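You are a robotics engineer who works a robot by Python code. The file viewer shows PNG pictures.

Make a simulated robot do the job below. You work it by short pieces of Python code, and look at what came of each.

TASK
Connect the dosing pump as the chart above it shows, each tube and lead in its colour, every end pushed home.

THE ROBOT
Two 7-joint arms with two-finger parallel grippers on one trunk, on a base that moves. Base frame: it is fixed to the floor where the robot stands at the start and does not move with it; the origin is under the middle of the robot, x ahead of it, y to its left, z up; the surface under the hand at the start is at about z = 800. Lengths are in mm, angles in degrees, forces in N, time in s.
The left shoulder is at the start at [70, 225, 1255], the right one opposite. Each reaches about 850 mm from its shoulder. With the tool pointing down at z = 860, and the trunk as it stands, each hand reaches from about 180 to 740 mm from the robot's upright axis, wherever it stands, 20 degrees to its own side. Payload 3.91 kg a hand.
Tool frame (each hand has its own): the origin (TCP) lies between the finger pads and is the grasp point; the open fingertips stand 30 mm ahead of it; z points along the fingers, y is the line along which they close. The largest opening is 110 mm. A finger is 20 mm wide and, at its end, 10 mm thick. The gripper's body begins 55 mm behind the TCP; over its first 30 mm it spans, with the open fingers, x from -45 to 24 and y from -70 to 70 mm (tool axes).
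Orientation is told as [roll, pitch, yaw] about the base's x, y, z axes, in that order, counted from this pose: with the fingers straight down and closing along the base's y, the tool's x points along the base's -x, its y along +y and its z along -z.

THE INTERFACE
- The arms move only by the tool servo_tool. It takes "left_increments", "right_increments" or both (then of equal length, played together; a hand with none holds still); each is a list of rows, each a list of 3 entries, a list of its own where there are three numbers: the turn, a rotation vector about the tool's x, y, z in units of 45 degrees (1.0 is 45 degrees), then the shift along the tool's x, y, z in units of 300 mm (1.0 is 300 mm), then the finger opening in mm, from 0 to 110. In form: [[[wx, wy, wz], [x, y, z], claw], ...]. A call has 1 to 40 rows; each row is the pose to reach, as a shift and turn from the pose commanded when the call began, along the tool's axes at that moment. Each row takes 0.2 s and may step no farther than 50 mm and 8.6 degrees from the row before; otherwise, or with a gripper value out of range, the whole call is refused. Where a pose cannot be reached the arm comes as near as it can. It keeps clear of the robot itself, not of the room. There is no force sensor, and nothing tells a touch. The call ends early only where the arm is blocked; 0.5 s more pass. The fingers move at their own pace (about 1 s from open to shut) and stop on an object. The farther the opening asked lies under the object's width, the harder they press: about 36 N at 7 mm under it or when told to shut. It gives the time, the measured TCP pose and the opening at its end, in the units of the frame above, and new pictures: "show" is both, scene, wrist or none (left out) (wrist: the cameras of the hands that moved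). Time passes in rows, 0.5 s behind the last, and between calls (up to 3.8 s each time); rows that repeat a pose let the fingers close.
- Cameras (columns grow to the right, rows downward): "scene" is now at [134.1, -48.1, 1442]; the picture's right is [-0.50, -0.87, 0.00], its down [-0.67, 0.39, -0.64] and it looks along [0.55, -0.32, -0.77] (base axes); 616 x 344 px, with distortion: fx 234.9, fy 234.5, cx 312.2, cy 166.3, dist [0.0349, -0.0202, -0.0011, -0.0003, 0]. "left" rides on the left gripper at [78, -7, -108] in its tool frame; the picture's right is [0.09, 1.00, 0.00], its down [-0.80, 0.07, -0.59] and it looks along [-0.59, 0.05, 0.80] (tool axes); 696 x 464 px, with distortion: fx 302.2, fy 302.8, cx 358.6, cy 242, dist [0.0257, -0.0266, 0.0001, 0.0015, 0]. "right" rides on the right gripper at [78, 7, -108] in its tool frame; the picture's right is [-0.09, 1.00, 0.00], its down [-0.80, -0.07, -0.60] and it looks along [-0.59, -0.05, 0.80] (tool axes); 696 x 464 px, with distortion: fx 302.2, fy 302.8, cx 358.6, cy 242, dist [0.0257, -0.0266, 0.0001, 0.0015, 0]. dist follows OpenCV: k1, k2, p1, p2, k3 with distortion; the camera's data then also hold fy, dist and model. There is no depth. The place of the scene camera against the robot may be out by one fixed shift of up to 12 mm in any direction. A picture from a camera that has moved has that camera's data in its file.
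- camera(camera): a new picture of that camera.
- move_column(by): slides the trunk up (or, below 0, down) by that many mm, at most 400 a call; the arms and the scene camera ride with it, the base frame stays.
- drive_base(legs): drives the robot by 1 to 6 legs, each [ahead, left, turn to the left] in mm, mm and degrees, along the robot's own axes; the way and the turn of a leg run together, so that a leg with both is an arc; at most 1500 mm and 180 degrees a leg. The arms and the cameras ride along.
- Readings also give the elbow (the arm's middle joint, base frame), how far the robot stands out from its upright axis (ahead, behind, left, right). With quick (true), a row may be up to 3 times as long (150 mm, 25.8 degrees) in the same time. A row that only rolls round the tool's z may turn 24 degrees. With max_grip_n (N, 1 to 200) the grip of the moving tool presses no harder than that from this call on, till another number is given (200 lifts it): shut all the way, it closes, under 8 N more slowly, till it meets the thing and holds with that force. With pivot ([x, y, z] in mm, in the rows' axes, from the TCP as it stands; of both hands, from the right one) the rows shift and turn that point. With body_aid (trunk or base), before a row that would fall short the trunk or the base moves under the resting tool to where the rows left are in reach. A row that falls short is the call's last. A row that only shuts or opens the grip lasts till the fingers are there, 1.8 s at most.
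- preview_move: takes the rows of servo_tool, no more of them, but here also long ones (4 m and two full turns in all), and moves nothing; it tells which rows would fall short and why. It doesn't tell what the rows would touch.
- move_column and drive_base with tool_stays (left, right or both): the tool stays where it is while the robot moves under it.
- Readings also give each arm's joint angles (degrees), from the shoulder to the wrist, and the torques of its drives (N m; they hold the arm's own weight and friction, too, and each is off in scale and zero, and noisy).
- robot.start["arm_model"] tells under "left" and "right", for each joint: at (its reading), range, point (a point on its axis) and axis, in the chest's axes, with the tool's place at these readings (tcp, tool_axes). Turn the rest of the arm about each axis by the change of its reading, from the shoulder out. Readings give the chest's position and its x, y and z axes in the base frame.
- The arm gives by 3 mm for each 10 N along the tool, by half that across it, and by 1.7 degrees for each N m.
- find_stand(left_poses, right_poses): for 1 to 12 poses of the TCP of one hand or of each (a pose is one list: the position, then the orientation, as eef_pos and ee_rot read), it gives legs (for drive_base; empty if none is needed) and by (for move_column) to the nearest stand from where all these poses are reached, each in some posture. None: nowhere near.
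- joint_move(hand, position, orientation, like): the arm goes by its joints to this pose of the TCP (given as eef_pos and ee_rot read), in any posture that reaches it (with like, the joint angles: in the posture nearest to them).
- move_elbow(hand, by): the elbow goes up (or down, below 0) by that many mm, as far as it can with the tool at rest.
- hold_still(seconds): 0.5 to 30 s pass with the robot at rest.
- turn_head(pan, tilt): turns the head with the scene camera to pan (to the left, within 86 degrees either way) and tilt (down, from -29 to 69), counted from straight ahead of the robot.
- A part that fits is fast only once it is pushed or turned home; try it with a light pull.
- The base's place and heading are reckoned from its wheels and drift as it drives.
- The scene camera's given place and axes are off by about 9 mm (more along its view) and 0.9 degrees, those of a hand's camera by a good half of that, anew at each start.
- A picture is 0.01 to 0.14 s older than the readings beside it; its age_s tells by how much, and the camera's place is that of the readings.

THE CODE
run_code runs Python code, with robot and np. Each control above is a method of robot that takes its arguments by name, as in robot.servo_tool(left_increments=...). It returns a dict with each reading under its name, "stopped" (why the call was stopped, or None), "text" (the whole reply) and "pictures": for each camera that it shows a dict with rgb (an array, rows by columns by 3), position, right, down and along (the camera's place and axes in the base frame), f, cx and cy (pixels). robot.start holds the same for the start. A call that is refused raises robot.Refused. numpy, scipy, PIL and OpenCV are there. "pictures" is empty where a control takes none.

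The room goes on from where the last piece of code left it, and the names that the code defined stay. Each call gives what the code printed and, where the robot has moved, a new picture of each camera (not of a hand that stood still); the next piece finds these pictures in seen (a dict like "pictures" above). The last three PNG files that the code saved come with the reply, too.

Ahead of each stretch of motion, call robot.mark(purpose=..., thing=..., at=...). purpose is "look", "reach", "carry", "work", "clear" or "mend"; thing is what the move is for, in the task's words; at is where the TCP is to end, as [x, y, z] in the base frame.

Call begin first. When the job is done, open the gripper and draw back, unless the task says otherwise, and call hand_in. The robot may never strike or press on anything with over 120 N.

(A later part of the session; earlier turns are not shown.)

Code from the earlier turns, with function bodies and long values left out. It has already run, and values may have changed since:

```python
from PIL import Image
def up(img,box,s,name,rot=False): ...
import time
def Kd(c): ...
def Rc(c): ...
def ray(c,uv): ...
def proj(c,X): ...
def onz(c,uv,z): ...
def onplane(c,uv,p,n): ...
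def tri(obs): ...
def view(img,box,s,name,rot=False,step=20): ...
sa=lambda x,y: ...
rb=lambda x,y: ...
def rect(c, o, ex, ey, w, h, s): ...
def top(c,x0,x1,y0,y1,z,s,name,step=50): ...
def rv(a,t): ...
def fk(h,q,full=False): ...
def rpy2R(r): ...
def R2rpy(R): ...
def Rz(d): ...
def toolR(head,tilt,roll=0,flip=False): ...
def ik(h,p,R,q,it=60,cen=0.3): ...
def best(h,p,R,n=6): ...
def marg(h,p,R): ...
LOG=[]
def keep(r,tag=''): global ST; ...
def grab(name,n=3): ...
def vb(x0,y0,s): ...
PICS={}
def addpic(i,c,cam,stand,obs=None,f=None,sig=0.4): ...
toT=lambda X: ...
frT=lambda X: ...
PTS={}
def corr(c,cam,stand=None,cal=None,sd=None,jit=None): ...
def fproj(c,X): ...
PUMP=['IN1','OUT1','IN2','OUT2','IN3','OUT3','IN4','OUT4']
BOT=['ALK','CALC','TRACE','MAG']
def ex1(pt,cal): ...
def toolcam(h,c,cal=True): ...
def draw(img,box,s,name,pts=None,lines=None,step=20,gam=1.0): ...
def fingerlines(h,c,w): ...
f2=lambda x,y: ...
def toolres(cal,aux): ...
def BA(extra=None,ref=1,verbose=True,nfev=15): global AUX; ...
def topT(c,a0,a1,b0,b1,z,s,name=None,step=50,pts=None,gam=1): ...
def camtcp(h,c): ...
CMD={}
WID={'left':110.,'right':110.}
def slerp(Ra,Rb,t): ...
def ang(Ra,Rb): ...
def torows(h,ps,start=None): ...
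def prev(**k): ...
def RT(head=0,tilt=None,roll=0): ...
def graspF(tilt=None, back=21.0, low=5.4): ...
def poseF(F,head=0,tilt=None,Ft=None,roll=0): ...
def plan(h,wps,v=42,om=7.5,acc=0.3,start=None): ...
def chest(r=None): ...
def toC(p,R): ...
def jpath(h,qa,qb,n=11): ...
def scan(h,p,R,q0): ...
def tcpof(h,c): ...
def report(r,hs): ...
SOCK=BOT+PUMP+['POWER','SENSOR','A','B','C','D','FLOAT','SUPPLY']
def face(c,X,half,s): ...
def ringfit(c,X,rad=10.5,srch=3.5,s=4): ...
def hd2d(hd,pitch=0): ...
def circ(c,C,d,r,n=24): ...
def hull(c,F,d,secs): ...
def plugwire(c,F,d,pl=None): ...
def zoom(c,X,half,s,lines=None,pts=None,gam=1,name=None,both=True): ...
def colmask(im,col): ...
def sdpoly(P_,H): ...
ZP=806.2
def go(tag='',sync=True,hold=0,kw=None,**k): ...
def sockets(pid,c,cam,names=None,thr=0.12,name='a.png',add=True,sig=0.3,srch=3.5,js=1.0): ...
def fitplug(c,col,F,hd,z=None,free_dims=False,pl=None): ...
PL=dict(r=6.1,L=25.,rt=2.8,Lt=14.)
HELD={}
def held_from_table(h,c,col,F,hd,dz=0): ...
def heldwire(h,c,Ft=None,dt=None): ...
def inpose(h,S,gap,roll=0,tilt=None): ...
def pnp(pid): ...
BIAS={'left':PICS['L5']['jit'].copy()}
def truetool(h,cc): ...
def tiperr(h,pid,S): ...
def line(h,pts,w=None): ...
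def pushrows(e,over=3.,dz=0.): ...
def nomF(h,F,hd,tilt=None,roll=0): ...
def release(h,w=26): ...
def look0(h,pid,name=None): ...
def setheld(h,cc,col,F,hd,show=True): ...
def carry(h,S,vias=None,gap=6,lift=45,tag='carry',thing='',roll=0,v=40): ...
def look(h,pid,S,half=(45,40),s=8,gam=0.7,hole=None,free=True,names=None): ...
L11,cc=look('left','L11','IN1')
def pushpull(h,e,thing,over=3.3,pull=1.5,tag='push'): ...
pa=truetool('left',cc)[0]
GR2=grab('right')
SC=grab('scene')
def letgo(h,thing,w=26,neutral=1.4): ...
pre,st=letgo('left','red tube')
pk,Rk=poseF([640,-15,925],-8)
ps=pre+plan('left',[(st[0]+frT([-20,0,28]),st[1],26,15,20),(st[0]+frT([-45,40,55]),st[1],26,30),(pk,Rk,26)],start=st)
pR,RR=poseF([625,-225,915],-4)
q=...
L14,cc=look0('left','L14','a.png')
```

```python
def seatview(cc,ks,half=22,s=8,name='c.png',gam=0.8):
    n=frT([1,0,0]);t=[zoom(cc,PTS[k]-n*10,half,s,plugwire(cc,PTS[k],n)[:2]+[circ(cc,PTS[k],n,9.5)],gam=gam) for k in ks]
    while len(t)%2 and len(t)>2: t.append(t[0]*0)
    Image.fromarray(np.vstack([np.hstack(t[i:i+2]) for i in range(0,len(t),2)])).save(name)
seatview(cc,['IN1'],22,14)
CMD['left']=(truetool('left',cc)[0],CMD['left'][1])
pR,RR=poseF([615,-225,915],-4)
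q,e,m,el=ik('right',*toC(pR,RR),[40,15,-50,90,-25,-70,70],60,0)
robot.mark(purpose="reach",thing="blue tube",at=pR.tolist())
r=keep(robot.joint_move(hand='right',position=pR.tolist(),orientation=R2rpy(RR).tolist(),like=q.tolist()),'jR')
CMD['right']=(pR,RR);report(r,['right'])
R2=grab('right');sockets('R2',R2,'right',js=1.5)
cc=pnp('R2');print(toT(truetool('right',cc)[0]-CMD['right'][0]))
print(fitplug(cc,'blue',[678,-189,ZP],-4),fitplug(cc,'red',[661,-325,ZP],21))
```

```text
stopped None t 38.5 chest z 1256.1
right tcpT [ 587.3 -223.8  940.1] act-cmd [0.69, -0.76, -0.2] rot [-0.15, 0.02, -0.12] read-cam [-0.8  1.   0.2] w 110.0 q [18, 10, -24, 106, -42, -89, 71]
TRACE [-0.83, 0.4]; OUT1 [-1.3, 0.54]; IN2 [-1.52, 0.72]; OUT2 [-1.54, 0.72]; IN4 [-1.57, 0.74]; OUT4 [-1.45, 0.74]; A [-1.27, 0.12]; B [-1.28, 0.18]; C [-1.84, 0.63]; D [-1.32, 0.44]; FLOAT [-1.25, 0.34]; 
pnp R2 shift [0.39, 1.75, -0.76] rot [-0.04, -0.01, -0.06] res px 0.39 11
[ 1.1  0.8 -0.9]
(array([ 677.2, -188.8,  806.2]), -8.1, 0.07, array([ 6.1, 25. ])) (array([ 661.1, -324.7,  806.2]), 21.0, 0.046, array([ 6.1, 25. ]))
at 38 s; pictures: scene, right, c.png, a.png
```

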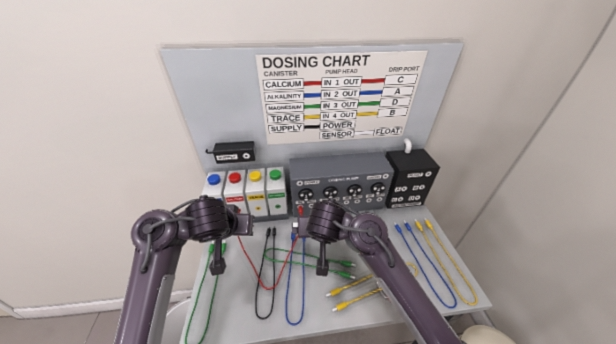

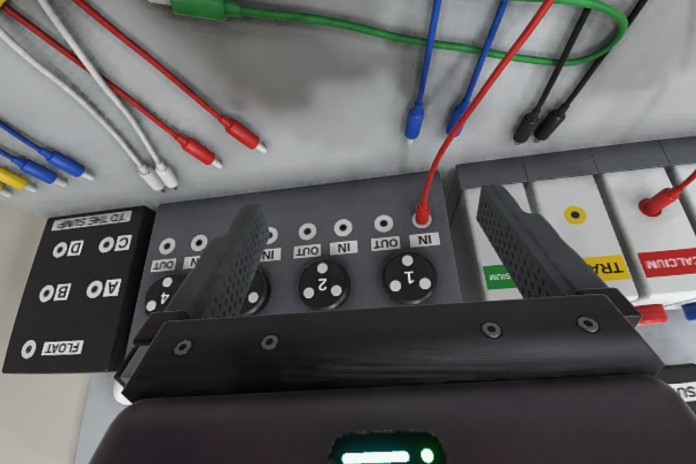

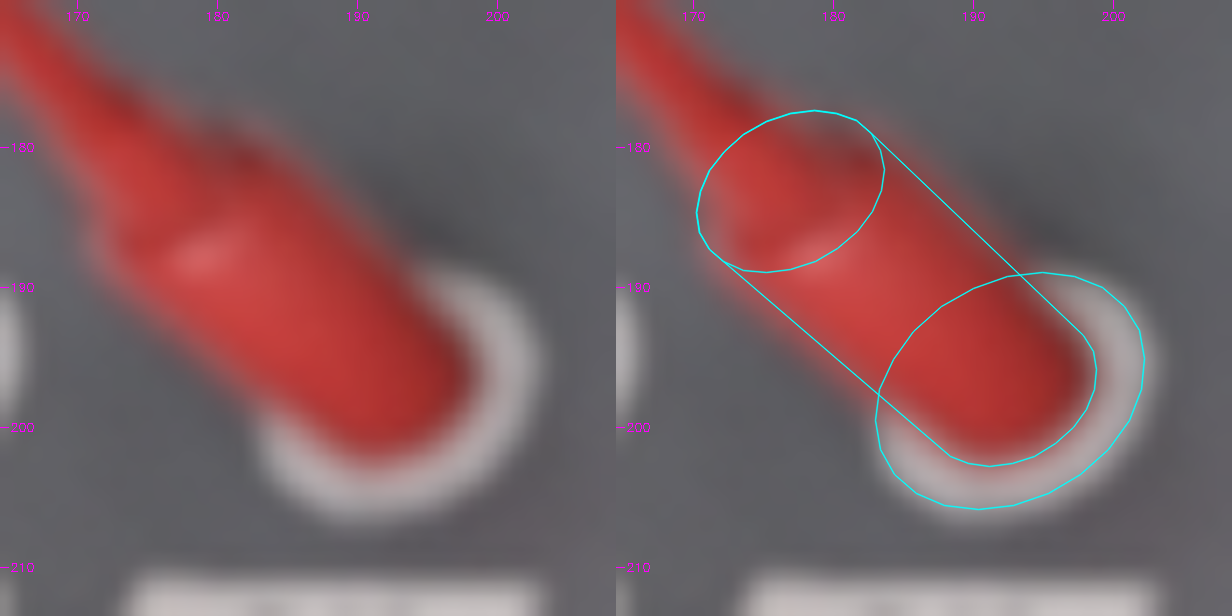

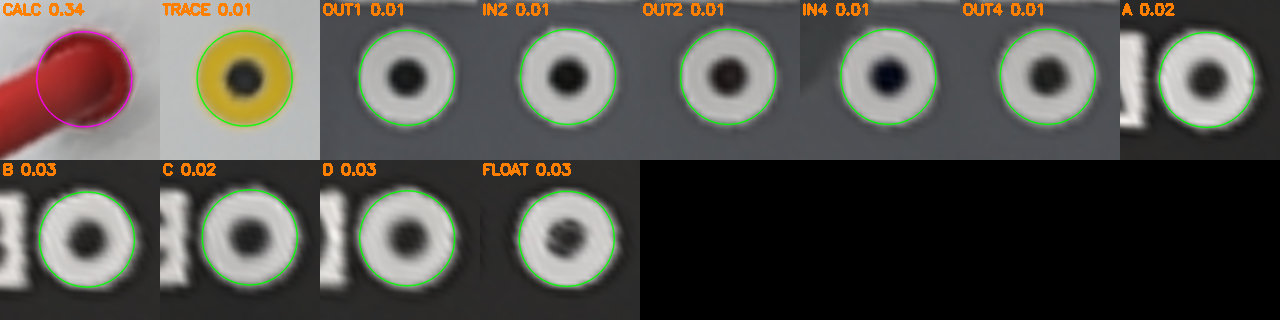

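```python
def ex2(pt,cal):
    r=[]
    pz=[pt[k][2] for k in pt if k[0]=='p'];r+=list((np.array(pz)-np.mean(pz))/0.7)
    for g in(PUMP,BOT,['A','B'],['C','D'],['POWER','SENSOR']):
        z=np.array([pt[k][2] for k in g]);r+=list((z-z.mean())/0.05)
    d=pt['ALK'][:2]-pt['D'][:2];d=d/np.linalg.norm(d);n=np.array([-d[1],d[0]])
    z=np.array([pt[k][:2]@n for k in SOCK[:-1]]);r+=list((z-z.mean())/0.15)
    b={k:pt[k][:2]@d for k in SOCK}
    for g in(PUMP[0::2],PUMP[1::2],BOT): r+=list(np.diff([b[k] for k in g],2)/0.05)
    r+=[(b['IN1']-b['OUT1']-b['IN4']+b['OUT4'])/.05,(b['A']-b['C'])/.05,(b['B']-b['D'])/.05]
    return r
for i in ('L3','L4','L9','L10','L7','L13'): PICS[i]['sig']=0.6
for i in PICS:
    if i not in('R1','L1','S1','S0','R0','L0'): PICS[i]['js']=1.3
t0=time.time();BA(ex2,nfev=25);print(time.time()-t0)
for k in SOCK+['pR3']: print(k,np.round(toT(PTS[k]),2).tolist(),end='; ')
```

```text
R1 rms 0.37 worst pY2 0.8 jit [-0.06, 0.76, -0.01, 0.11, -0.02, 0.06]
L1 rms 0.33 worst pK2 0.6 jit [-0.52, 0.24, -0.06, 0.05, 0.04, -0.01]
S1 rms 0.35 worst pY1 1.1 jit [0.32, 0.21, 0.14, -0.02, -0.07, 0.09]
S0 rms 0.16 worst POWER 0.2 jit [-0.38, -0.12, -0.05, 0.01, 0.07, -0.07]
R0 rms 0.44 worst pK2 1.0 jit [0.6, 0.07, 0.6, -0.02, -0.11, 0.04]
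L0 rms 0.37 worst pG2 0.8 jit [-0.19, 0.06, 0.15, -0.06, -0.0, -0.03]
L2 rms 0.04 worst OUT2 0.0 jit [-0.09, -0.45, 0.13, 0.01, -0.01, -0.04]
L3 rms 0.04 worst OUT1 0.0 jit [-0.17, -0.12, 0.24, -0.02, -0.01, -0.02]
L4 rms 0.05 worst OUT1 0.0 jit [-0.26, -0.13, -0.13, 0.01, 0.01, -0.02]
L5 rms 0.05 worst TRACE 0.1 jit [-0.11, -0.56, -0.38, 0.02, 0.01, -0.05]
L6 rms 0.06 worst ALK 0.1 jit [0.11, -0.12, -0.87, -0.1, 0.04, 0.03]
L7 rms 0.07 worst ALK 0.1 jit [0.01, -0.57, -0.21, -0.03, 0.01, -0.01]
L8 rms 0.08 worst IN2 0.1 jit [0.41, 0.4, -0.58, 0.01, 0.02, 0.04]
L9 rms 0.11 worst IN3 0.1 jit [0.1, 0.02, -0.31, 0.03, 0.01, 0.02]
L10 rms 0.08 worst IN2 0.1 jit [-0.11, 0.03, -0.72, 0.05, 0.02, -0.01]
L11 rms 0.14 worst OUT1 0.2 jit [-0.44, -0.41, 0.38, -0.02, -0.0, -0.03]
L12 rms 0.07 worst IN2 0.1 jit [0.28, -0.35, -0.23, 0.03, -0.0, 0.02]
L13 rms 0.08 worst OUT2 0.1 jit [0.17, -0.59, 0.15, -0.07, -0.0, 0.01]
L14 rms 0.05 worst OUT3 0.1 jit [-0.17, -0.66, 0.83, -0.06, -0.04, 0.02]
R2 rms 0.07 worst IN2 0.1 jit [0.7, 1.77, 0.4, -0.02, -0.03, -0.02]
{'left': [1.43, 0.49, 3.47, -0.14, 0.16, -0.3], 'right': [-6.84, -3.3, -1.84, -0.12, 0.27, 0.16], 'scene': [-0.05, -1.01, -1.33, 0.25, -0.35, -0.72]} {0: array([ 0.8,  1.3, -0.2]), 1: array([0., 0., 0.])} aux [23.69, -64.5, 25.4, 46.29, 1.27, 0.01, 9.6]
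tool res [-0.2  0.  -0.1  0.   0.2  0.1 -0.2 -0.4  0.1 -0.2  0.8  0.5  0.7  0.2 -0.5  0.5 -0.1  0.1  0.1  0.3 -0.2  0.2 -0.1 -0.4 -0.5 -0.3  0.1 -1.6  0.1  0.6  0.2
  0.1 -0.1 -0.9  0.8  0.  -0.6]
21.678341388702393
ALK [741.58, 83.21, 871.21]; CALC [741.62, 19.16, 871.21]; TRACE [741.62, -44.89, 871.2]; MAG [741.74, -108.94, 871.21]; IN1 [741.83, -183.06, 859.11]; OUT1 [741.84, -221.17, 859.11]; IN2 [741.89, -263.12, 859.11]; OUT2 [741.93, -301.22, 859.09]; IN3 [741.93, -343.18, 859.11]; OUT3 [742.0, -381.28, 859.1]; IN4 [742.06, -423.24, 859.11]; OUT4 [742.08, -461.34, 859.1]; POWER [741.81, -184.34, 966.48]; SENSOR [742.08, -461.41, 966.48]; A [742.17, -540.2, 901.3]; B [742.22, -604.18, 901.3]; C [742.16, -540.2, 849.15]; D [742.26, -604.18, 849.15]; FLOAT [742.23, -607.27, 961.24]; SUPPLY [815.82, -27.64, 1031.79]; pR3 [649.71, -328.16, 808.29];
at 38 s; pictures: none, as the robot has not moved
```

```python
def ccof(i): d=PICS[i];return corr(d['c'],d['cam'],d['stand'],jit=d['jit'])
for z in(807,808.3,809.5):
    print('z',z)
    for col,F,hd,ids in(('green',[665,65],-2,('L2','L3','L4','L5')),('green',[667,101],-2,('L2','L3','L4','L5')),('blue',[676,-188],-6,('R2','L8','L9','L11'))):
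        print('  ',[ (i,np.round(fitplug(ccof(i),col,F+[z],hd)[0][:2],1).tolist()) for i in ids])
print('held at L4/L10 and seated:')
for i,j,S,F,hd in(('L4','L7','CALC',[682,15],-9),('L10','L13','IN1',[707,-44],-14)):
    for z in(807.5,808.3):
        setheld('left',ccof(i),'red',F+[z],hd,False);p,R=truetool('left',ccof(j));print('   ',z,S,np.round(toT(PTS[S]-p-R@HELD['left'][0]),2))
```

```text
z 807
   [('L2', [665.7, 64.1]), ('L3', [665.8, 65.0]), ('L4', [666.5, 64.3]), ('L5', [665.2, 64.0])]
   [('L2', [667.7, 100.2]), ('L3', [668.2, 101.8]), ('L4', [668.9, 101.3]), ('L5', [667.2, 100.4])]
   [('R2', [677.8, -188.3]), ('L8', [678.5, -191.2]), ('L9', [679.2, -191.5]), ('L11', [677.0, -188.3])]
z 808.3
   [('L2', [664.4, 63.9]), ('L3', [663.9, 64.5]), ('L4', [664.4, 63.8]), ('L5', [664.3, 63.6])]
   [('L2', [666.3, 99.8]), ('L3', [666.2, 100.7]), ('L4', [666.8, 100.1]), ('L5', [666.3, 99.6])]
   [('R2', [676.3, -188.4]), ('L8', [676.7, -188.8]), ('L9', [676.9, -188.5]), ('L11', [676.1, -188.3])]
z 809.5
   [('L2', [663.1, 63.8]), ('L3', [662.1, 64.0]), ('L4', [662.6, 63.3]), ('L5', [663.4, 63.1])]
   [('L2', [665.0, 99.4]), ('L3', [664.4, 99.7]), ('L4', [664.9, 99.0]), ('L5', [665.4, 98.9])]
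   [('R2', [674.9, -188.6]), ('L8', [675.0, -186.5]), ('L9', [674.8, -185.7]), ('L11', [675.2, -188.3])]
held at L4/L10 and seated:
held (array([682.7,  14.6, 807.5]), -9.6, 0.099) Ft [-10.5   0.1  35.8] dt [-0.85, -0.005, 0.527]
    807.5 CALC [-1.2 -0.4  0.6]
held (array([681.3,  14.8, 808.3]), -9.5, 0.09) Ft [-9.7  0.  34.4] dt [-0.85, -0.003, 0.527]
    808.3 CALC [ 0.3 -0.4 -0.2]
held (array([708.6, -45.1, 807.5]), -14.3, 0.081) Ft [-11.3  -0.1  37.6] dt [-0.851, -0.008, 0.526]
    807.5 IN1 [-1.  -0.2  0.4]
held (array([707.2, -44.8, 808.3]), -14.3, 0.072) Ft [-10.4  -0.1  36.1] dt [-0.851, -0.008, 0.526]
    808.3 IN1 [ 0.4 -0.2 -0.4]
at 38 s; pictures: none, as the robot has not moved
```

```python
ZP=808.15
BIAS={'left':np.array([0,-0.35,-0.1,0,0,0.]),'right':np.array([0.4,1.0,0.2,0,0,0.])}
def syncT(h,cc): CMD[h]=(truetool(h,cc)[0],CMD[h][1])
syncT('left',ccof('L14'));syncT('right',ccof('R2'))
NP={'left':20,'right':2}
def pid(h):
    NP[h]+=1;return h[0].upper()+str(NP[h])
def see(h,name=None):
    i=pid(h);c,cc=look0(h,i,name);print(i,'true-cmd',np.round(toT(truetool(h,cc)[0]-CMD[h][0]),2).tolist());return cc
def reach(h,F,hd,thing,vias=(),side=0,w=24,up=4,high=70,pre=None,st=None,tag='reach',tilt=None,other=None):
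    pg,Rg=poseF([F[0],F[1],ZP],hd,tilt);lat=hd2d(hd+90)*side
    wps=list(vias)+[(pg+lat+[0,0,high],Rg,w,25)]
    if side: wps+=[(pg+lat+[0,0,22],Rg,w,8,24),(pg+[0,0,17],Rg,w,6,16)]
    wps+=[(pg+[0,0,up],Rg,w,0,22 if not side else 12)]
    robot.mark(purpose="reach",thing=thing,at=pg.tolist())
    return go(tag,sync=False,**{h:(pre or [])+plan(h,wps,start=st)},**(other or {}))
def prefit(h,col,F,hd,name='b.png'):
    cc=see(h);o=fitplug(cc,col,[F[0],F[1],ZP],hd);print('plug',o[:3])
    zoom(cc,frT(o[0])-hd2d(o[1])*8,(70,55),5,plugwire(cc,frT(o[0]),hd2d(o[1])),name=name,gam=0.7)
    return cc,o[0],o[1]
r=reach('right',[676.4,-188.4],-7,'blue tube',side=-22,high=75)
cc,F,hd=prefit('right','blue',[676.4,-188.4],-7)
```

```text
reach rows 10
stopped None t 41.6 chest z 1256.1
right tcpT [ 646.3 -186.6  837.7] act-cmd [-1.86, -1.67, 0.17] rot [-0.26, 0.18, -0.05] read-cam [ 0.5 -0.4 -0.6] w 23.8 q [33, 14, -48, 79, -23, -71, 76]
  | right joints allow a turn about the tool's z of: [140.0, -350.0]
C [-3.17, -0.12]; 
pnp R3 shift [0.55, 1.25, 0.1] rot [0.02, 0.0, 0.06] res px 0.03 1
R3 true-cmd [-1.3, -0.26, 0.26]
plug (array([ 675.9, -188.3,  808.1]), -7.4, 0.08)
at 42 s; pictures: scene, right, b.png
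```

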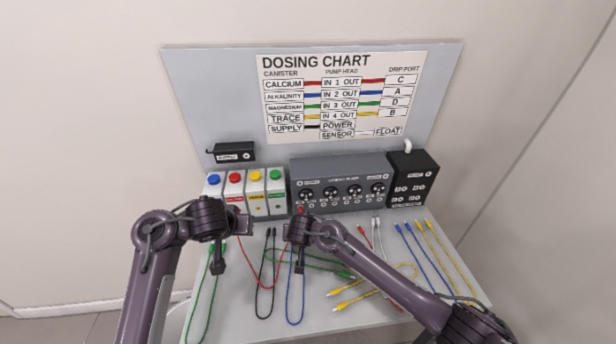

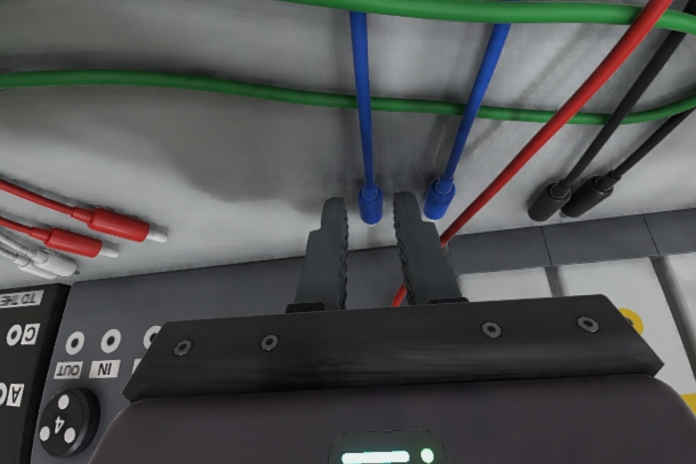

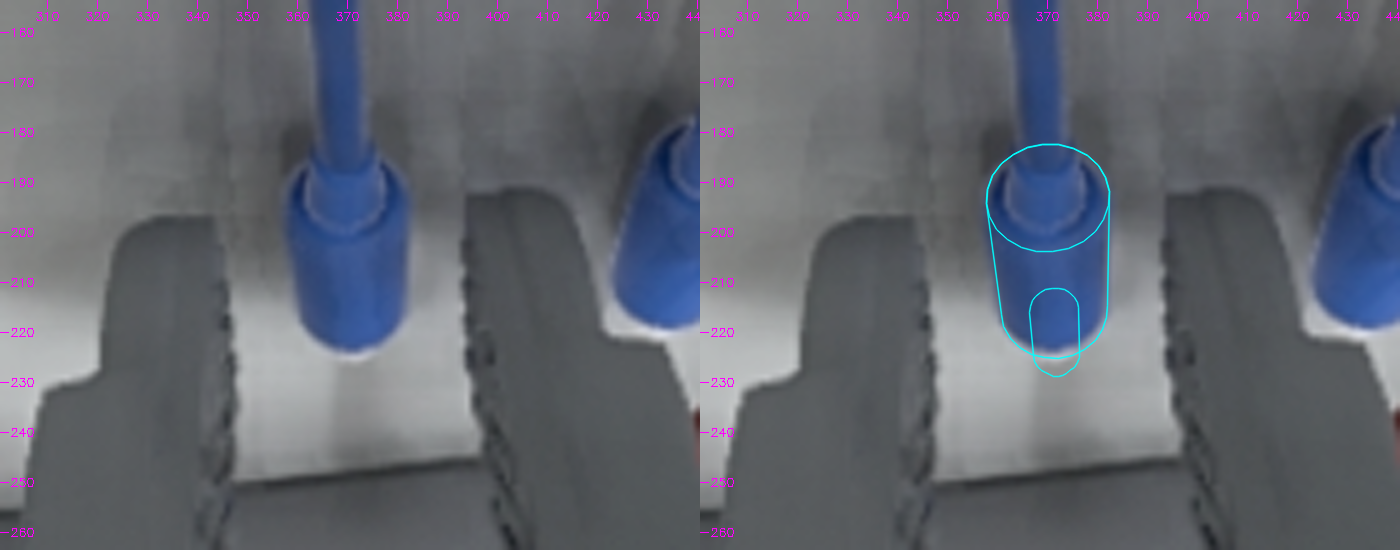

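```python
def grasp(h,cc,col,F,hd,tag='grasp',dz=-0.2,tilt=None,fit=True):
    syncT(h,cc);pg,Rg=poseF([F[0],F[1],ZP],hd,tilt);pg=pg+[0,0,dz];w=WID[h]
    ps=plan(h,[(pg,Rg,w,0,10)]);ps+=[(pg,Rg,w),(pg,Rg,2)]
    r=go(tag,sync=False,hold=1,**{h:ps});cc=see(h)
    if fit: setheld(h,cc,col,[F[0],F[1],ZP],hd)
    return cc
cc=grasp('right',cc,'blue',F,hd)
```

```text
grasp rows 4
stopped None t 43.0 chest z 1256.1
right tcpT [ 648.4 -185.   832.5] act-cmd [0.66, -0.34, -0.81] rot [-0.18, 0.35, 0.02] read-cam [0.1 1.6 0.1] w 11.3 q [33, 14, -49, 78, -22, -70, 76]
  | right joints allow a turn about the tool's z of: [140.0, -350.0]
C [2.22, -1.76]; 
pnp R4 shift [-0.43, 0.62, 0.95] rot [-0.12, -0.05, -0.14] res px 0.05 1
R4 true-cmd [0.24, -0.12, 0.29]
held (array([ 675.5, -188.5,  808.1]), -7.5, 0.083) Ft [-10.2   0.   36.2] dt [-0.85, 0.0, 0.526]
at 43 s; pictures: scene, right, b.png
```

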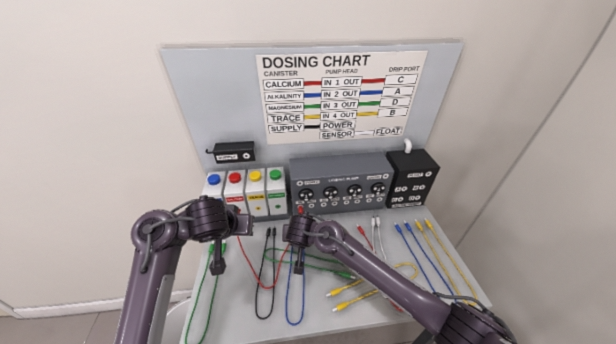

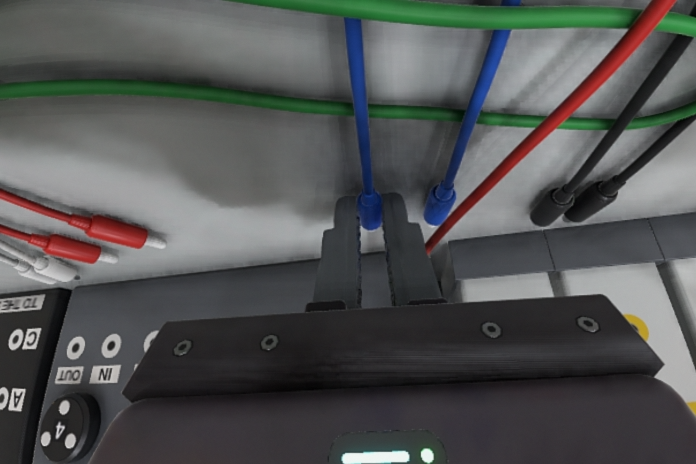

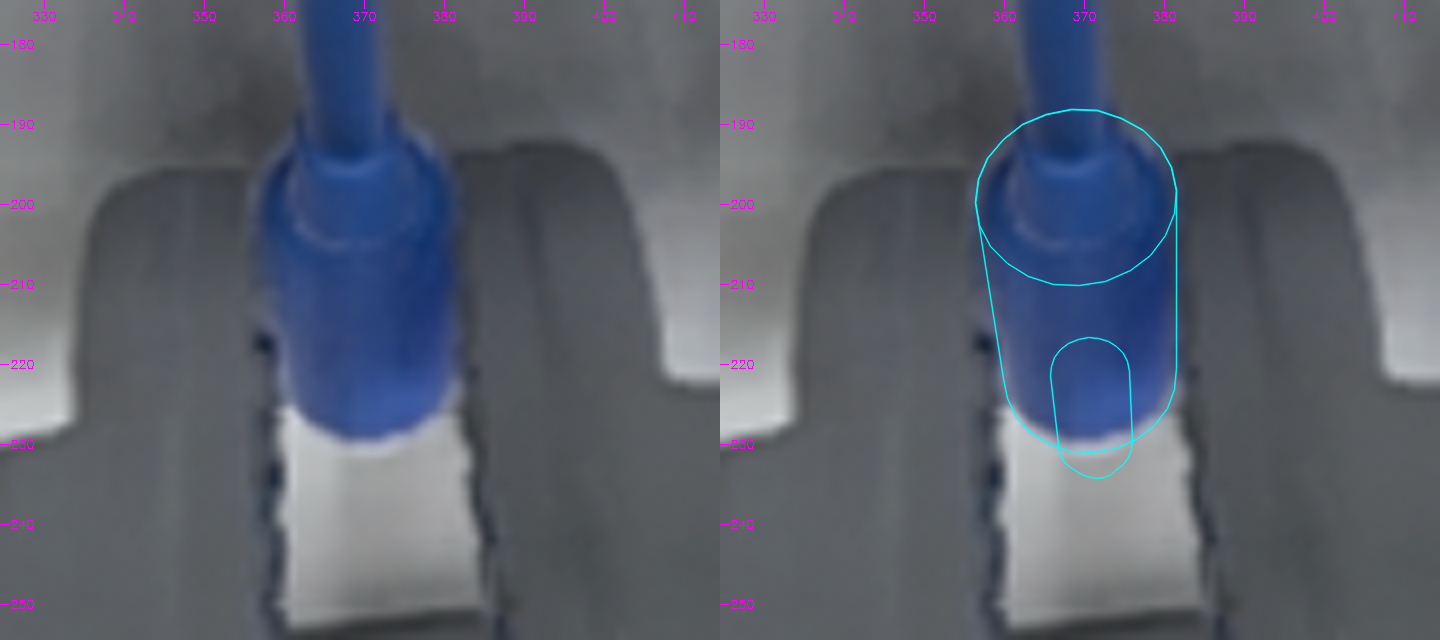

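```python
def repitch(h,deg,dz=0,da=0):
    Ft,dt=HELD[h];up=np.cross(dt,[0,1.,0]);up=up*np.sign(-up[0]);rear=Ft-dt*PL['L']+up*dz+dt*da
    d2=dt*np.cos(np.radians(deg))+up*np.sin(np.radians(deg));HELD[h]=(rear+d2*PL['L'],d2);print('held now',HELD[h][0],np.round(d2,3).tolist())
def carry(h,S,out=None,vias=None,gap=6,lift=45,tag='carry',thing='',roll=0,v=40,other=None,app=(-18,0,4)):
    p1,R1_=inpose(h,PTS[S],gap,roll);p0,R0_=CMD[h]
    wps=[(p0+frT(o),R0_,2,12,22) for o in out] if out else [(p0+[0,0,lift],R0_,2,20,28)]
    wps+=(vias or [])+[(p1+frT(app),R1_,2,14,26),(p1,R1_,2,0,10)]
    robot.mark(purpose="carry",thing=thing,at=p1.tolist())
    return go(tag,sync=False,**{h:plan(h,wps,v=v)},**(other or {}))
def aim(h,S,names=None):
    i=pid(h);c,cc=look(h,i,S,names=names);e=tiperr(h,i,S);return cc,e
syncT('right',cc);repitch('right',-2)
r=carry('right','IN2',out=[[0,0,14],[-2,-30,30]],thing='blue tube')
cc,e=aim('right','IN2')
```

```text
held now [-9.8  0.  37. ] [-0.831, 0.0, 0.556]
carry rows 7
stopped None t 44.8 chest z 1255.0
right tcpT [ 693.7 -265.2  883.8] act-cmd [0.49, -2.09, -0.6] rot [-0.17, 0.2, -0.21] read-cam [-0.7  1.6  0.2] w 11.3 q [32, 18, -32, 81, -36, -66, 66]
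  | right joints allow a turn about the tool's z of: [150.0, -330.0]
MAG [-1.91, -1.39]; OUT1 [-1.65, -1.39]; IN3 [-1.52, -1.46]; OUT3 [-1.41, -1.49]; IN4 [-1.33, -1.53]; OUT4 [-1.16, -1.57]; 
pnp R5 shift [-0.39, 1.66, 1.39] rot [-0.03, -0.06, -0.0] res px 0.12 6
hole px [372.71, 230.8] true-cmd [-0.22, -0.46, 1.34]
pnp R5 shift [-0.39, 1.66, 1.39] rot [-0.03, -0.06, -0.0] res px 0.12 6
socket-tip (a,b,z) [6.26, 0.7, -1.28] socket-F [20.26, 0.65, -1.3] yaw -0.2 pitch -0.1
at 45 s; pictures: scene, right, a.png, b.png
```

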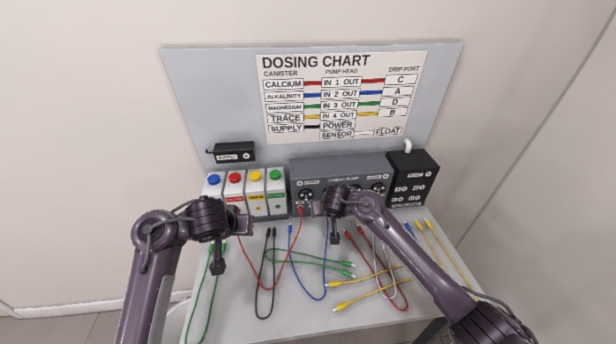

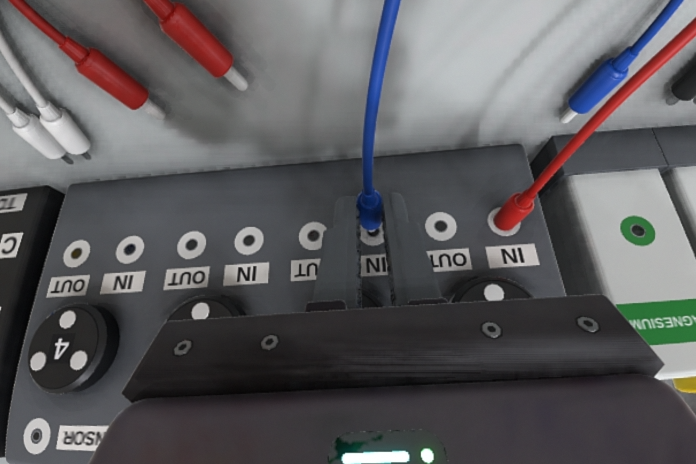

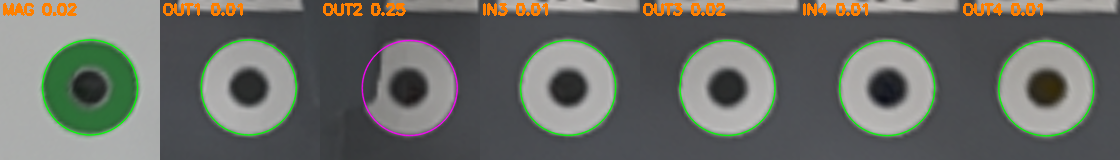

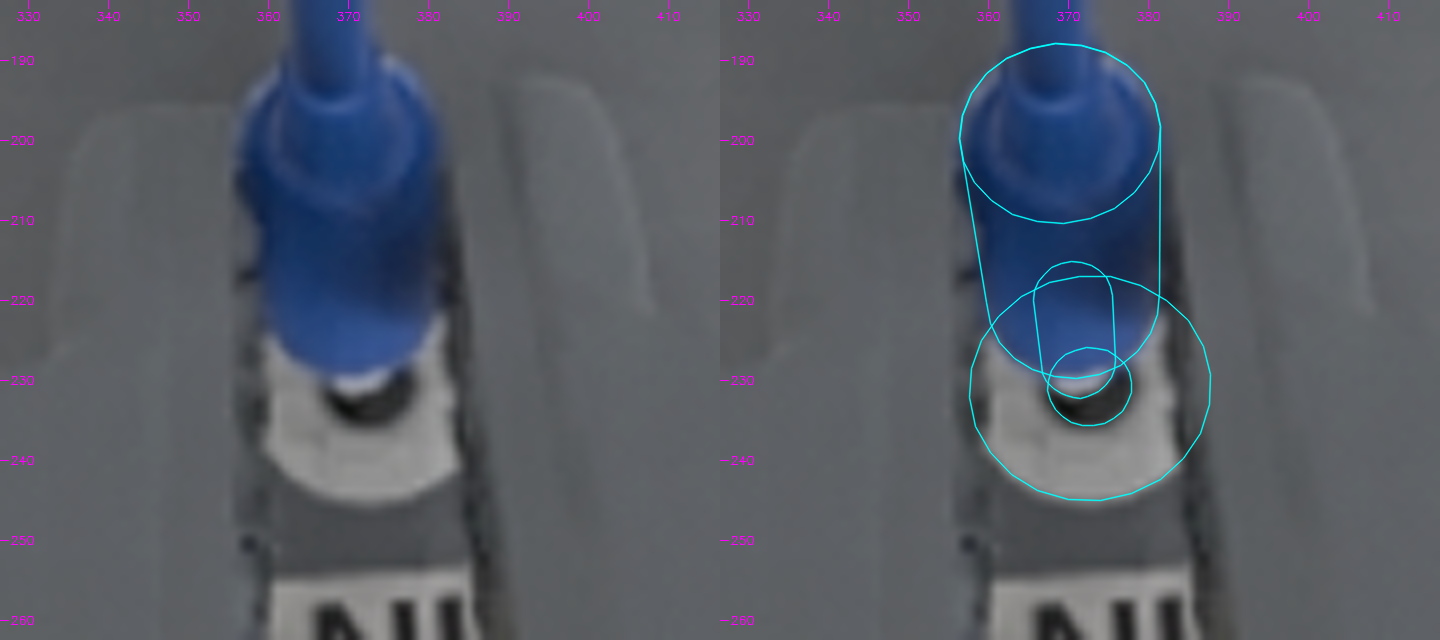

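```python
def seat(h,S,e,thing,over=3.3,pull=1.5,names=None):
    robot.mark(purpose="work",thing=thing,at=(CMD[h][0]+frT([e[0]+14,e[1],e[2]])).tolist())
    r=go('push',sync=False,hold=1,**{h:line(h,pushrows(e,over))})
    cc,e1=aim(h,S,names);p1=truetool(h,cc)[0];Image.open('b.png').save('c.png')
    gap=e1[0]+PL['Lt'];give=toT(CMD[h][0]-p1)[0];print('PUSHED gap %.2f give %.2f'%(gap,give))
    if gap>1.6 or give<1.5 or r['stopped']: print('NOT SEATED? stopping');return cc
    r=go('pull',sync=False,hold=1,**{h:line(h,[[-give*.7,0,0],[-give-pull,0,0]])})
    cc,e2=aim(h,S,names);p2=truetool(h,cc)[0]
    print('PULLED gap %.2f moved %.2f stretch %.2f'%(e2[0]+PL['Lt'],e2[0]-e1[0],toT(p2-CMD[h][0])[0]))
    return cc
cc=seat('right','IN2',e,'blue tube')
```

```text
push rows 9
stopped None t 46.9 chest z 1255.0
right tcpT [ 700.3 -263.2  881.9] act-cmd [-16.44, -0.73, -1.25] rot [-0.69, 1.9, 0.18] read-cam [1.7 0.1 0.5] w 11.3 q [35, 15, -31, 74, -36, -65, 64]
  | right joints allow a turn about the tool's z of: [140.0, -330.0]
MAG [0.92, -2.45]; OUT1 [0.16, -2.55]; OUT2 [-0.75, -2.62]; IN3 [-0.91, -2.55]; OUT3 [-1.21, -2.61]; IN4 [-1.55, -2.6]; OUT4 [-1.8, -2.59]; 
pnp R6 shift [1.19, 0.38, 1.66] rot [-0.02, -0.11, -0.02] res px 0.24 7
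hole px [371.33, 230.94] true-cmd [-15.16, -0.4, 0.66]
pnp R6 shift [1.19, 0.38, 1.66] rot [-0.02, -0.11, -0.02] res px 0.24 7
socket-tip (a,b,z) [-1.59, -0.09, 1.94] socket-F [12.41, -0.05, 1.5] yaw 0.2 pitch -1.8
PUSHED gap 12.41 give 15.16
NOT SEATED? stopping
at 47 s; pictures: scene, right, left, a.png, b.png, c.png
```

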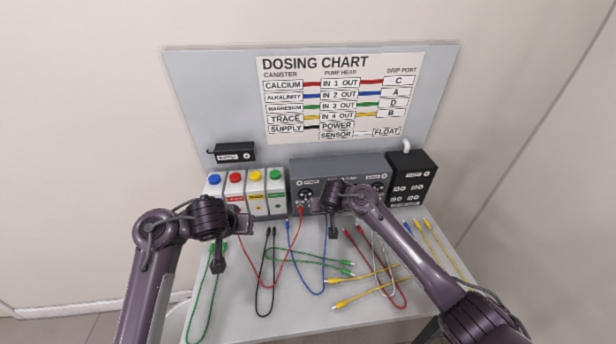

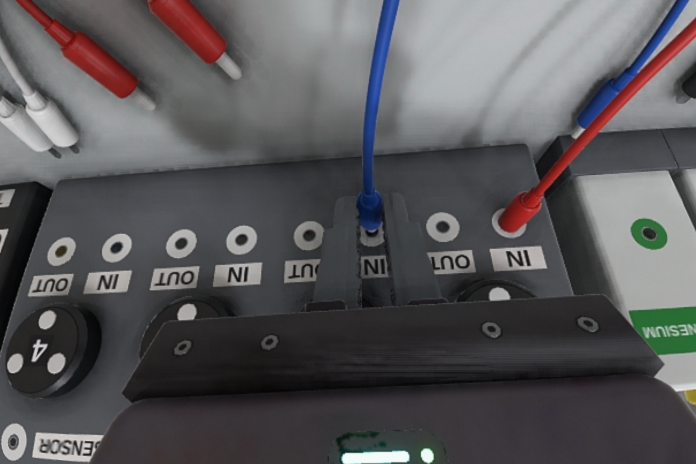

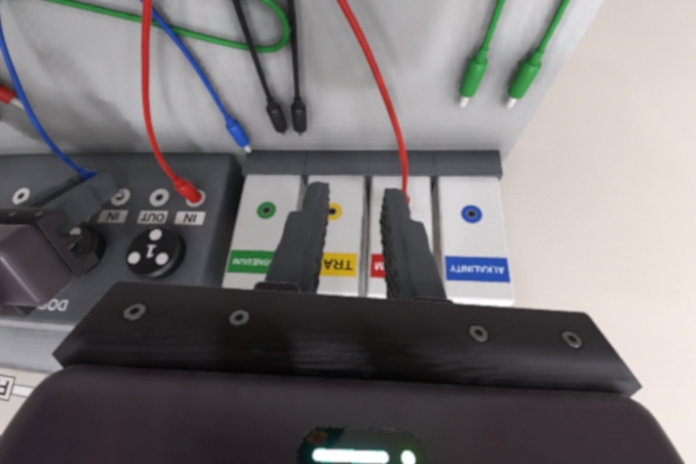

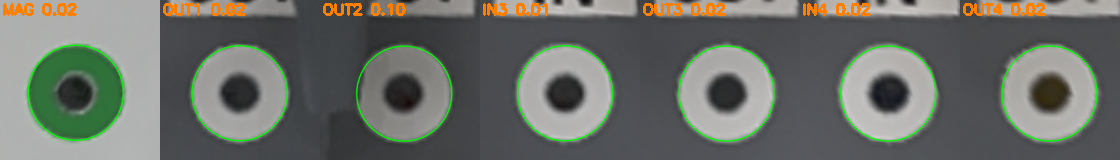

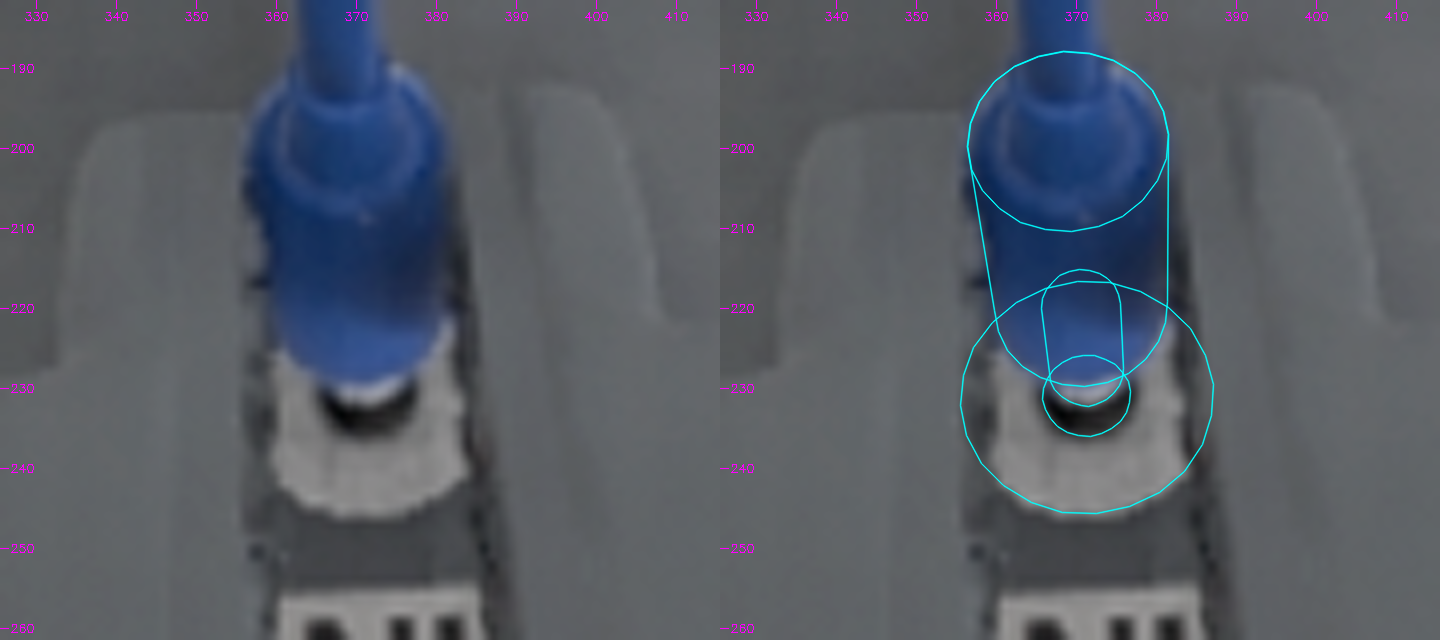

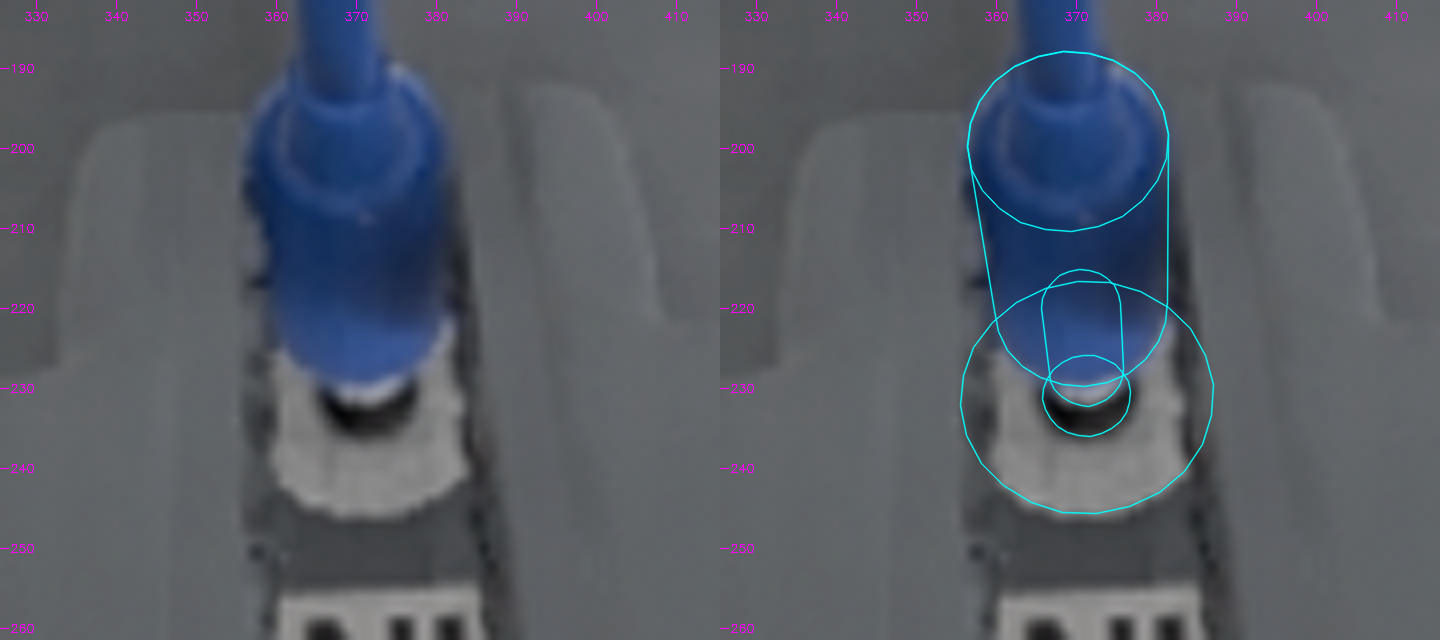

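```python
print(ST['right_joint torques'],LOG[-2][1]['right_joint torques'],ST['chest position'])
robot.mark(purpose="mend",thing="blue tube",at=(CMD['right'][0]+frT([-18,0,0])).tolist())
r=go('back',sync=False,hold=1,right=line('right',[[-4,0,0],[-9,0,0],[-14,0,0],[-17,0,0.3],[-18.3,0,0.6]]))
cc,e=aim('right','IN2')
```

```text
[32.01, 0.58, 8.29, 9.39, 3.16, 3.17, 0.09] [18.67, 0.02, 3.68, 8.43, 0.58, 0.35, 0.12] [20.1, -142.5, 1255.0]
back rows 6
stopped None t 48.5 chest z 1256.0
right tcpT [ 700.1 -263.7  881.7] act-cmd [1.56, -1.24, -2.05] rot [-0.1, -0.02, 0.04] read-cam [-0.1  1.4  0.4] w 11.3 q [33, 17, -32, 79, -35, -65, 65]
  | right joints allow a turn about the tool's z of: [140.0, -330.0]
MAG [-0.58, -2.78]; OUT1 [-0.68, -2.59]; OUT2 [-0.93, -2.54]; IN3 [-0.76, -2.47]; OUT3 [-0.65, -2.43]; IN4 [-0.57, -2.38]; OUT4 [-0.41, -2.34]; 
pnp R7 shift [-0.09, 1.02, 2.29] rot [0.03, -0.09, -0.09] res px 0.23 7
hole px [371.0, 228.84] true-cmd [1.44, -0.42, 0.44]
pnp R7 shift [-0.09, 1.02, 2.29] rot [0.03, -0.09, -0.09] res px 0.23 7
socket-tip (a,b,z) [-0.75, -0.22, 0.15] socket-F [13.25, -0.23, 0.18] yaw -0.0 pitch 0.1
at 48 s; pictures: scene, left, a.png, b.png
```

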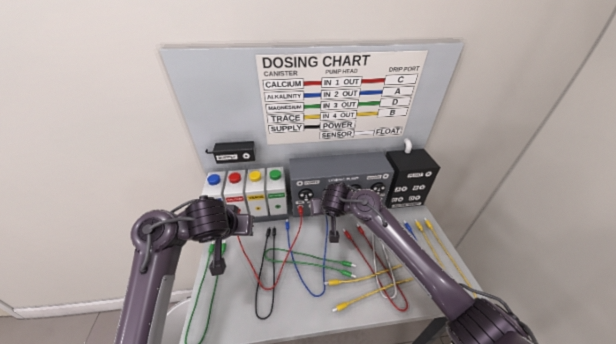

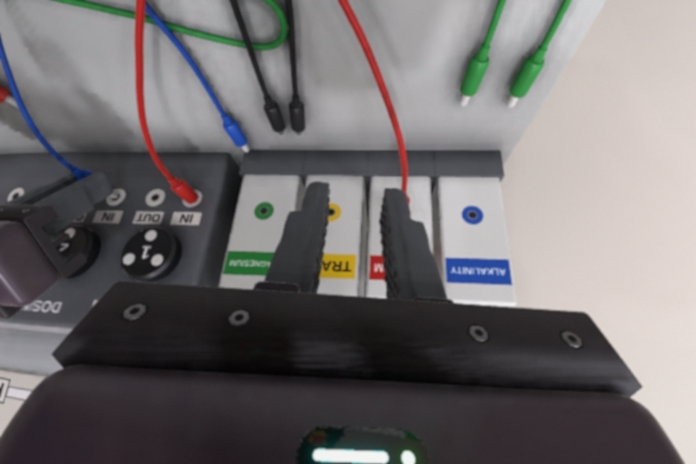

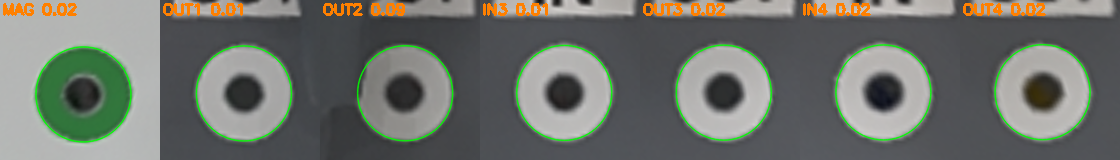

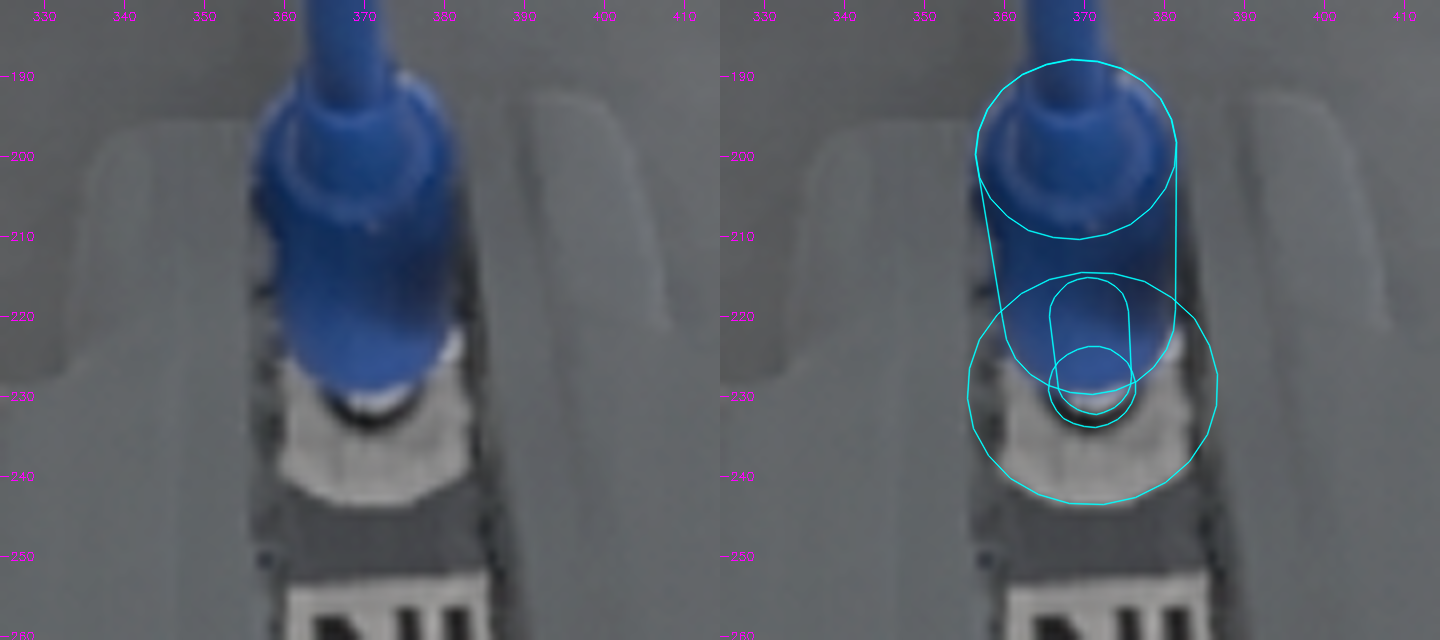

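```python
def seat(h,S,cc,e,thing,over=4.0,pull=1.6,names=None,depth=4.5):
    """enter a few mm, check it slid, then press home and pull"""
    robot.mark(purpose="work",thing=thing,at=(CMD[h][0]+frT([e[0]+14,e[1],e[2]])).tolist())
    syncT(h,cc);a0,b,z=e
    A=np.r_[np.linspace(0,max(a0,0),3)[1:] if a0>2 else [],max(a0,0)+np.array([1.5,3,depth])]
    r=go('enter',sync=False,**{h:line(h,[[a,b,z] for a in A])})
    cc,e=aim(h,S,names);give=toT(CMD[h][0]-truetool(h,cc)[0])[0];gap=e[0]+PL['Lt'];print('ENTERED gap %.2f give %.2f'%(gap,give))
    if gap>11.2 or give>2.2 or r['stopped']: print('NOT IN, stopping');return cc,e,False
    return home(h,S,cc,e,over,pull,names)
def home(h,S,cc,e,over=4.0,pull=1.6,names=None):
    give=toT(CMD[h][0]-truetool(h,cc)[0])[0];end=e[0]+PL['Lt']-give+over
    r=go('push',sync=False,hold=1,**{h:line(h,[[a,0,0] for a in np.linspace(0,end,5)[1:]])})
    cc,e1=aim(h,S,names);p1=truetool(h,cc)[0]
    gap=e1[0]+PL['Lt'];give=toT(CMD[h][0]-p1)[0];print('PUSHED gap %.2f give %.2f'%(gap,give))
    if gap>1.6 or give<2 or r['stopped']: print('NOT SEATED? stopping');return cc,e1,False
    r=go('pull',sync=False,hold=1,**{h:line(h,[[-give*.7,0,0],[-give-pull,0,0]])})
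    cc,e2=aim(h,S,names);p2=truetool(h,cc)[0]
    print('PULLED gap %.2f moved %.2f stretch %.2f'%(e2[0]+PL['Lt'],e2[0]-e1[0],toT(p2-CMD[h][0])[0]))
    return cc,e2,e2[0]-e1[0]<0.5
cc,e,ok=seat('right','IN2',cc,e+[0,0,0.15],'blue tube')
```

```text
enter rows 3
stopped None t 49.2 chest z 1255.0
right tcpT [ 700.4 -264.6  883.9] act-cmd [-4.07, -1.47, -0.64] rot [-0.07, -0.01, -0.02] read-cam [ 2.3  2.5 -2.3] w 11.3 q [34, 17, -32, 78, -34, -64, 65]
  | right joints allow a turn about the tool's z of: [140.0, -330.0]
MAG [0.46, -1.68]; OUT1 [-0.84, -1.83]; OUT2 [-2.02, -1.87]; IN3 [-2.51, -1.86]; OUT3 [-2.96, -1.91]; IN4 [-3.51, -1.92]; OUT4 [-3.94, -1.93]; 
pnp R8 shift [2.03, 1.46, 0.77] rot [-0.02, -0.07, 0.0] res px 0.15 7
hole px [371.1, 226.28] true-cmd [-1.9, 0.02, 0.34]
pnp R8 shift [2.03, 1.46, 0.77] rot [-0.02, -0.07, 0.0] res px 0.15 7
socket-tip (a,b,z) [-3.32, -0.04, -0.45] socket-F [10.68, -0.04, -0.43] yaw 0.0 pitch 0.1
ENTERED gap 10.68 give 1.90
push rows 5
stopped None t 51.0 chest z 1254.8
right tcpT [ 713.1 -265.   883.3] act-cmd [-4.09, -1.92, -1.18] rot [-0.27, 0.25, 0.03] read-cam [-1.4  1.5  0.2] w 11.3 q [36, 16, -32, 75, -34, -64, 64]
  | right joints allow a turn about the tool's z of: [140.0, -330.0]
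MAG [-2.54, -1.62]; OUT1 [-2.08, -1.42]; OUT2 [-1.93, -1.31]; IN3 [-1.66, -1.2]; OUT3 [-1.49, -1.17]; IN4 [-1.27, -1.08]; OUT4 [-1.03, -1.06]; 
pnp R9 shift [-0.68, 1.99, 1.48] rot [0.07, -0.05, -0.03] res px 0.17 7
hole px [370.58, 219.72] true-cmd [-4.72, 0.06, 0.43]
pnp R9 shift [-0.68, 1.99, 1.48] rot [0.07, -0.05, -0.03] res px 0.17 7
socket-tip (a,b,z) [-13.17, -0.04, -0.35] socket-F [0.83, -0.04, -0.4] yaw 0.0 pitch -0.2
PUSHED gap 0.83 give 4.72
pull rows 3
stopped None t 51.7 chest z 1254.5
right tcpT [ 711.7 -265.   883. ] act-cmd [0.8, -1.92, -1.51] rot [-0.0, -0.44, 0.05] read-cam [-0.2  1.5  0.1] w 11.3 q [35, 17, -32, 76, -34, -64, 64]
  | right joints allow a turn about the tool's z of: [140.0, -330.0]
MAG [-1.13, -1.94]; OUT1 [-1.63, -1.85]; OUT2 [-2.05, -1.72]; IN3 [-2.09, -1.62]; OUT3 [-2.12, -1.61]; IN4 [-2.17, -1.53]; OUT4 [-2.13, -1.48]; 
pnp R10 shift [0.45, 1.98, 1.34] rot [0.05, -0.07, -0.07] res px 0.16 7
hole px [370.64, 219.83] true-cmd [1.3, -0.06, -0.01]
pnp R10 shift [0.45, 1.98, 1.34] rot [0.05, -0.07, -0.07] res px 0.16 7
socket-tip (a,b,z) [-13.18, -0.0, -0.43] socket-F [0.82, -0.01, -0.31] yaw -0.0 pitch 0.5
PULLED gap 0.82 moved -0.01 stretch 1.30
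at 52 s; pictures: scene, right, a.png, b.png
```

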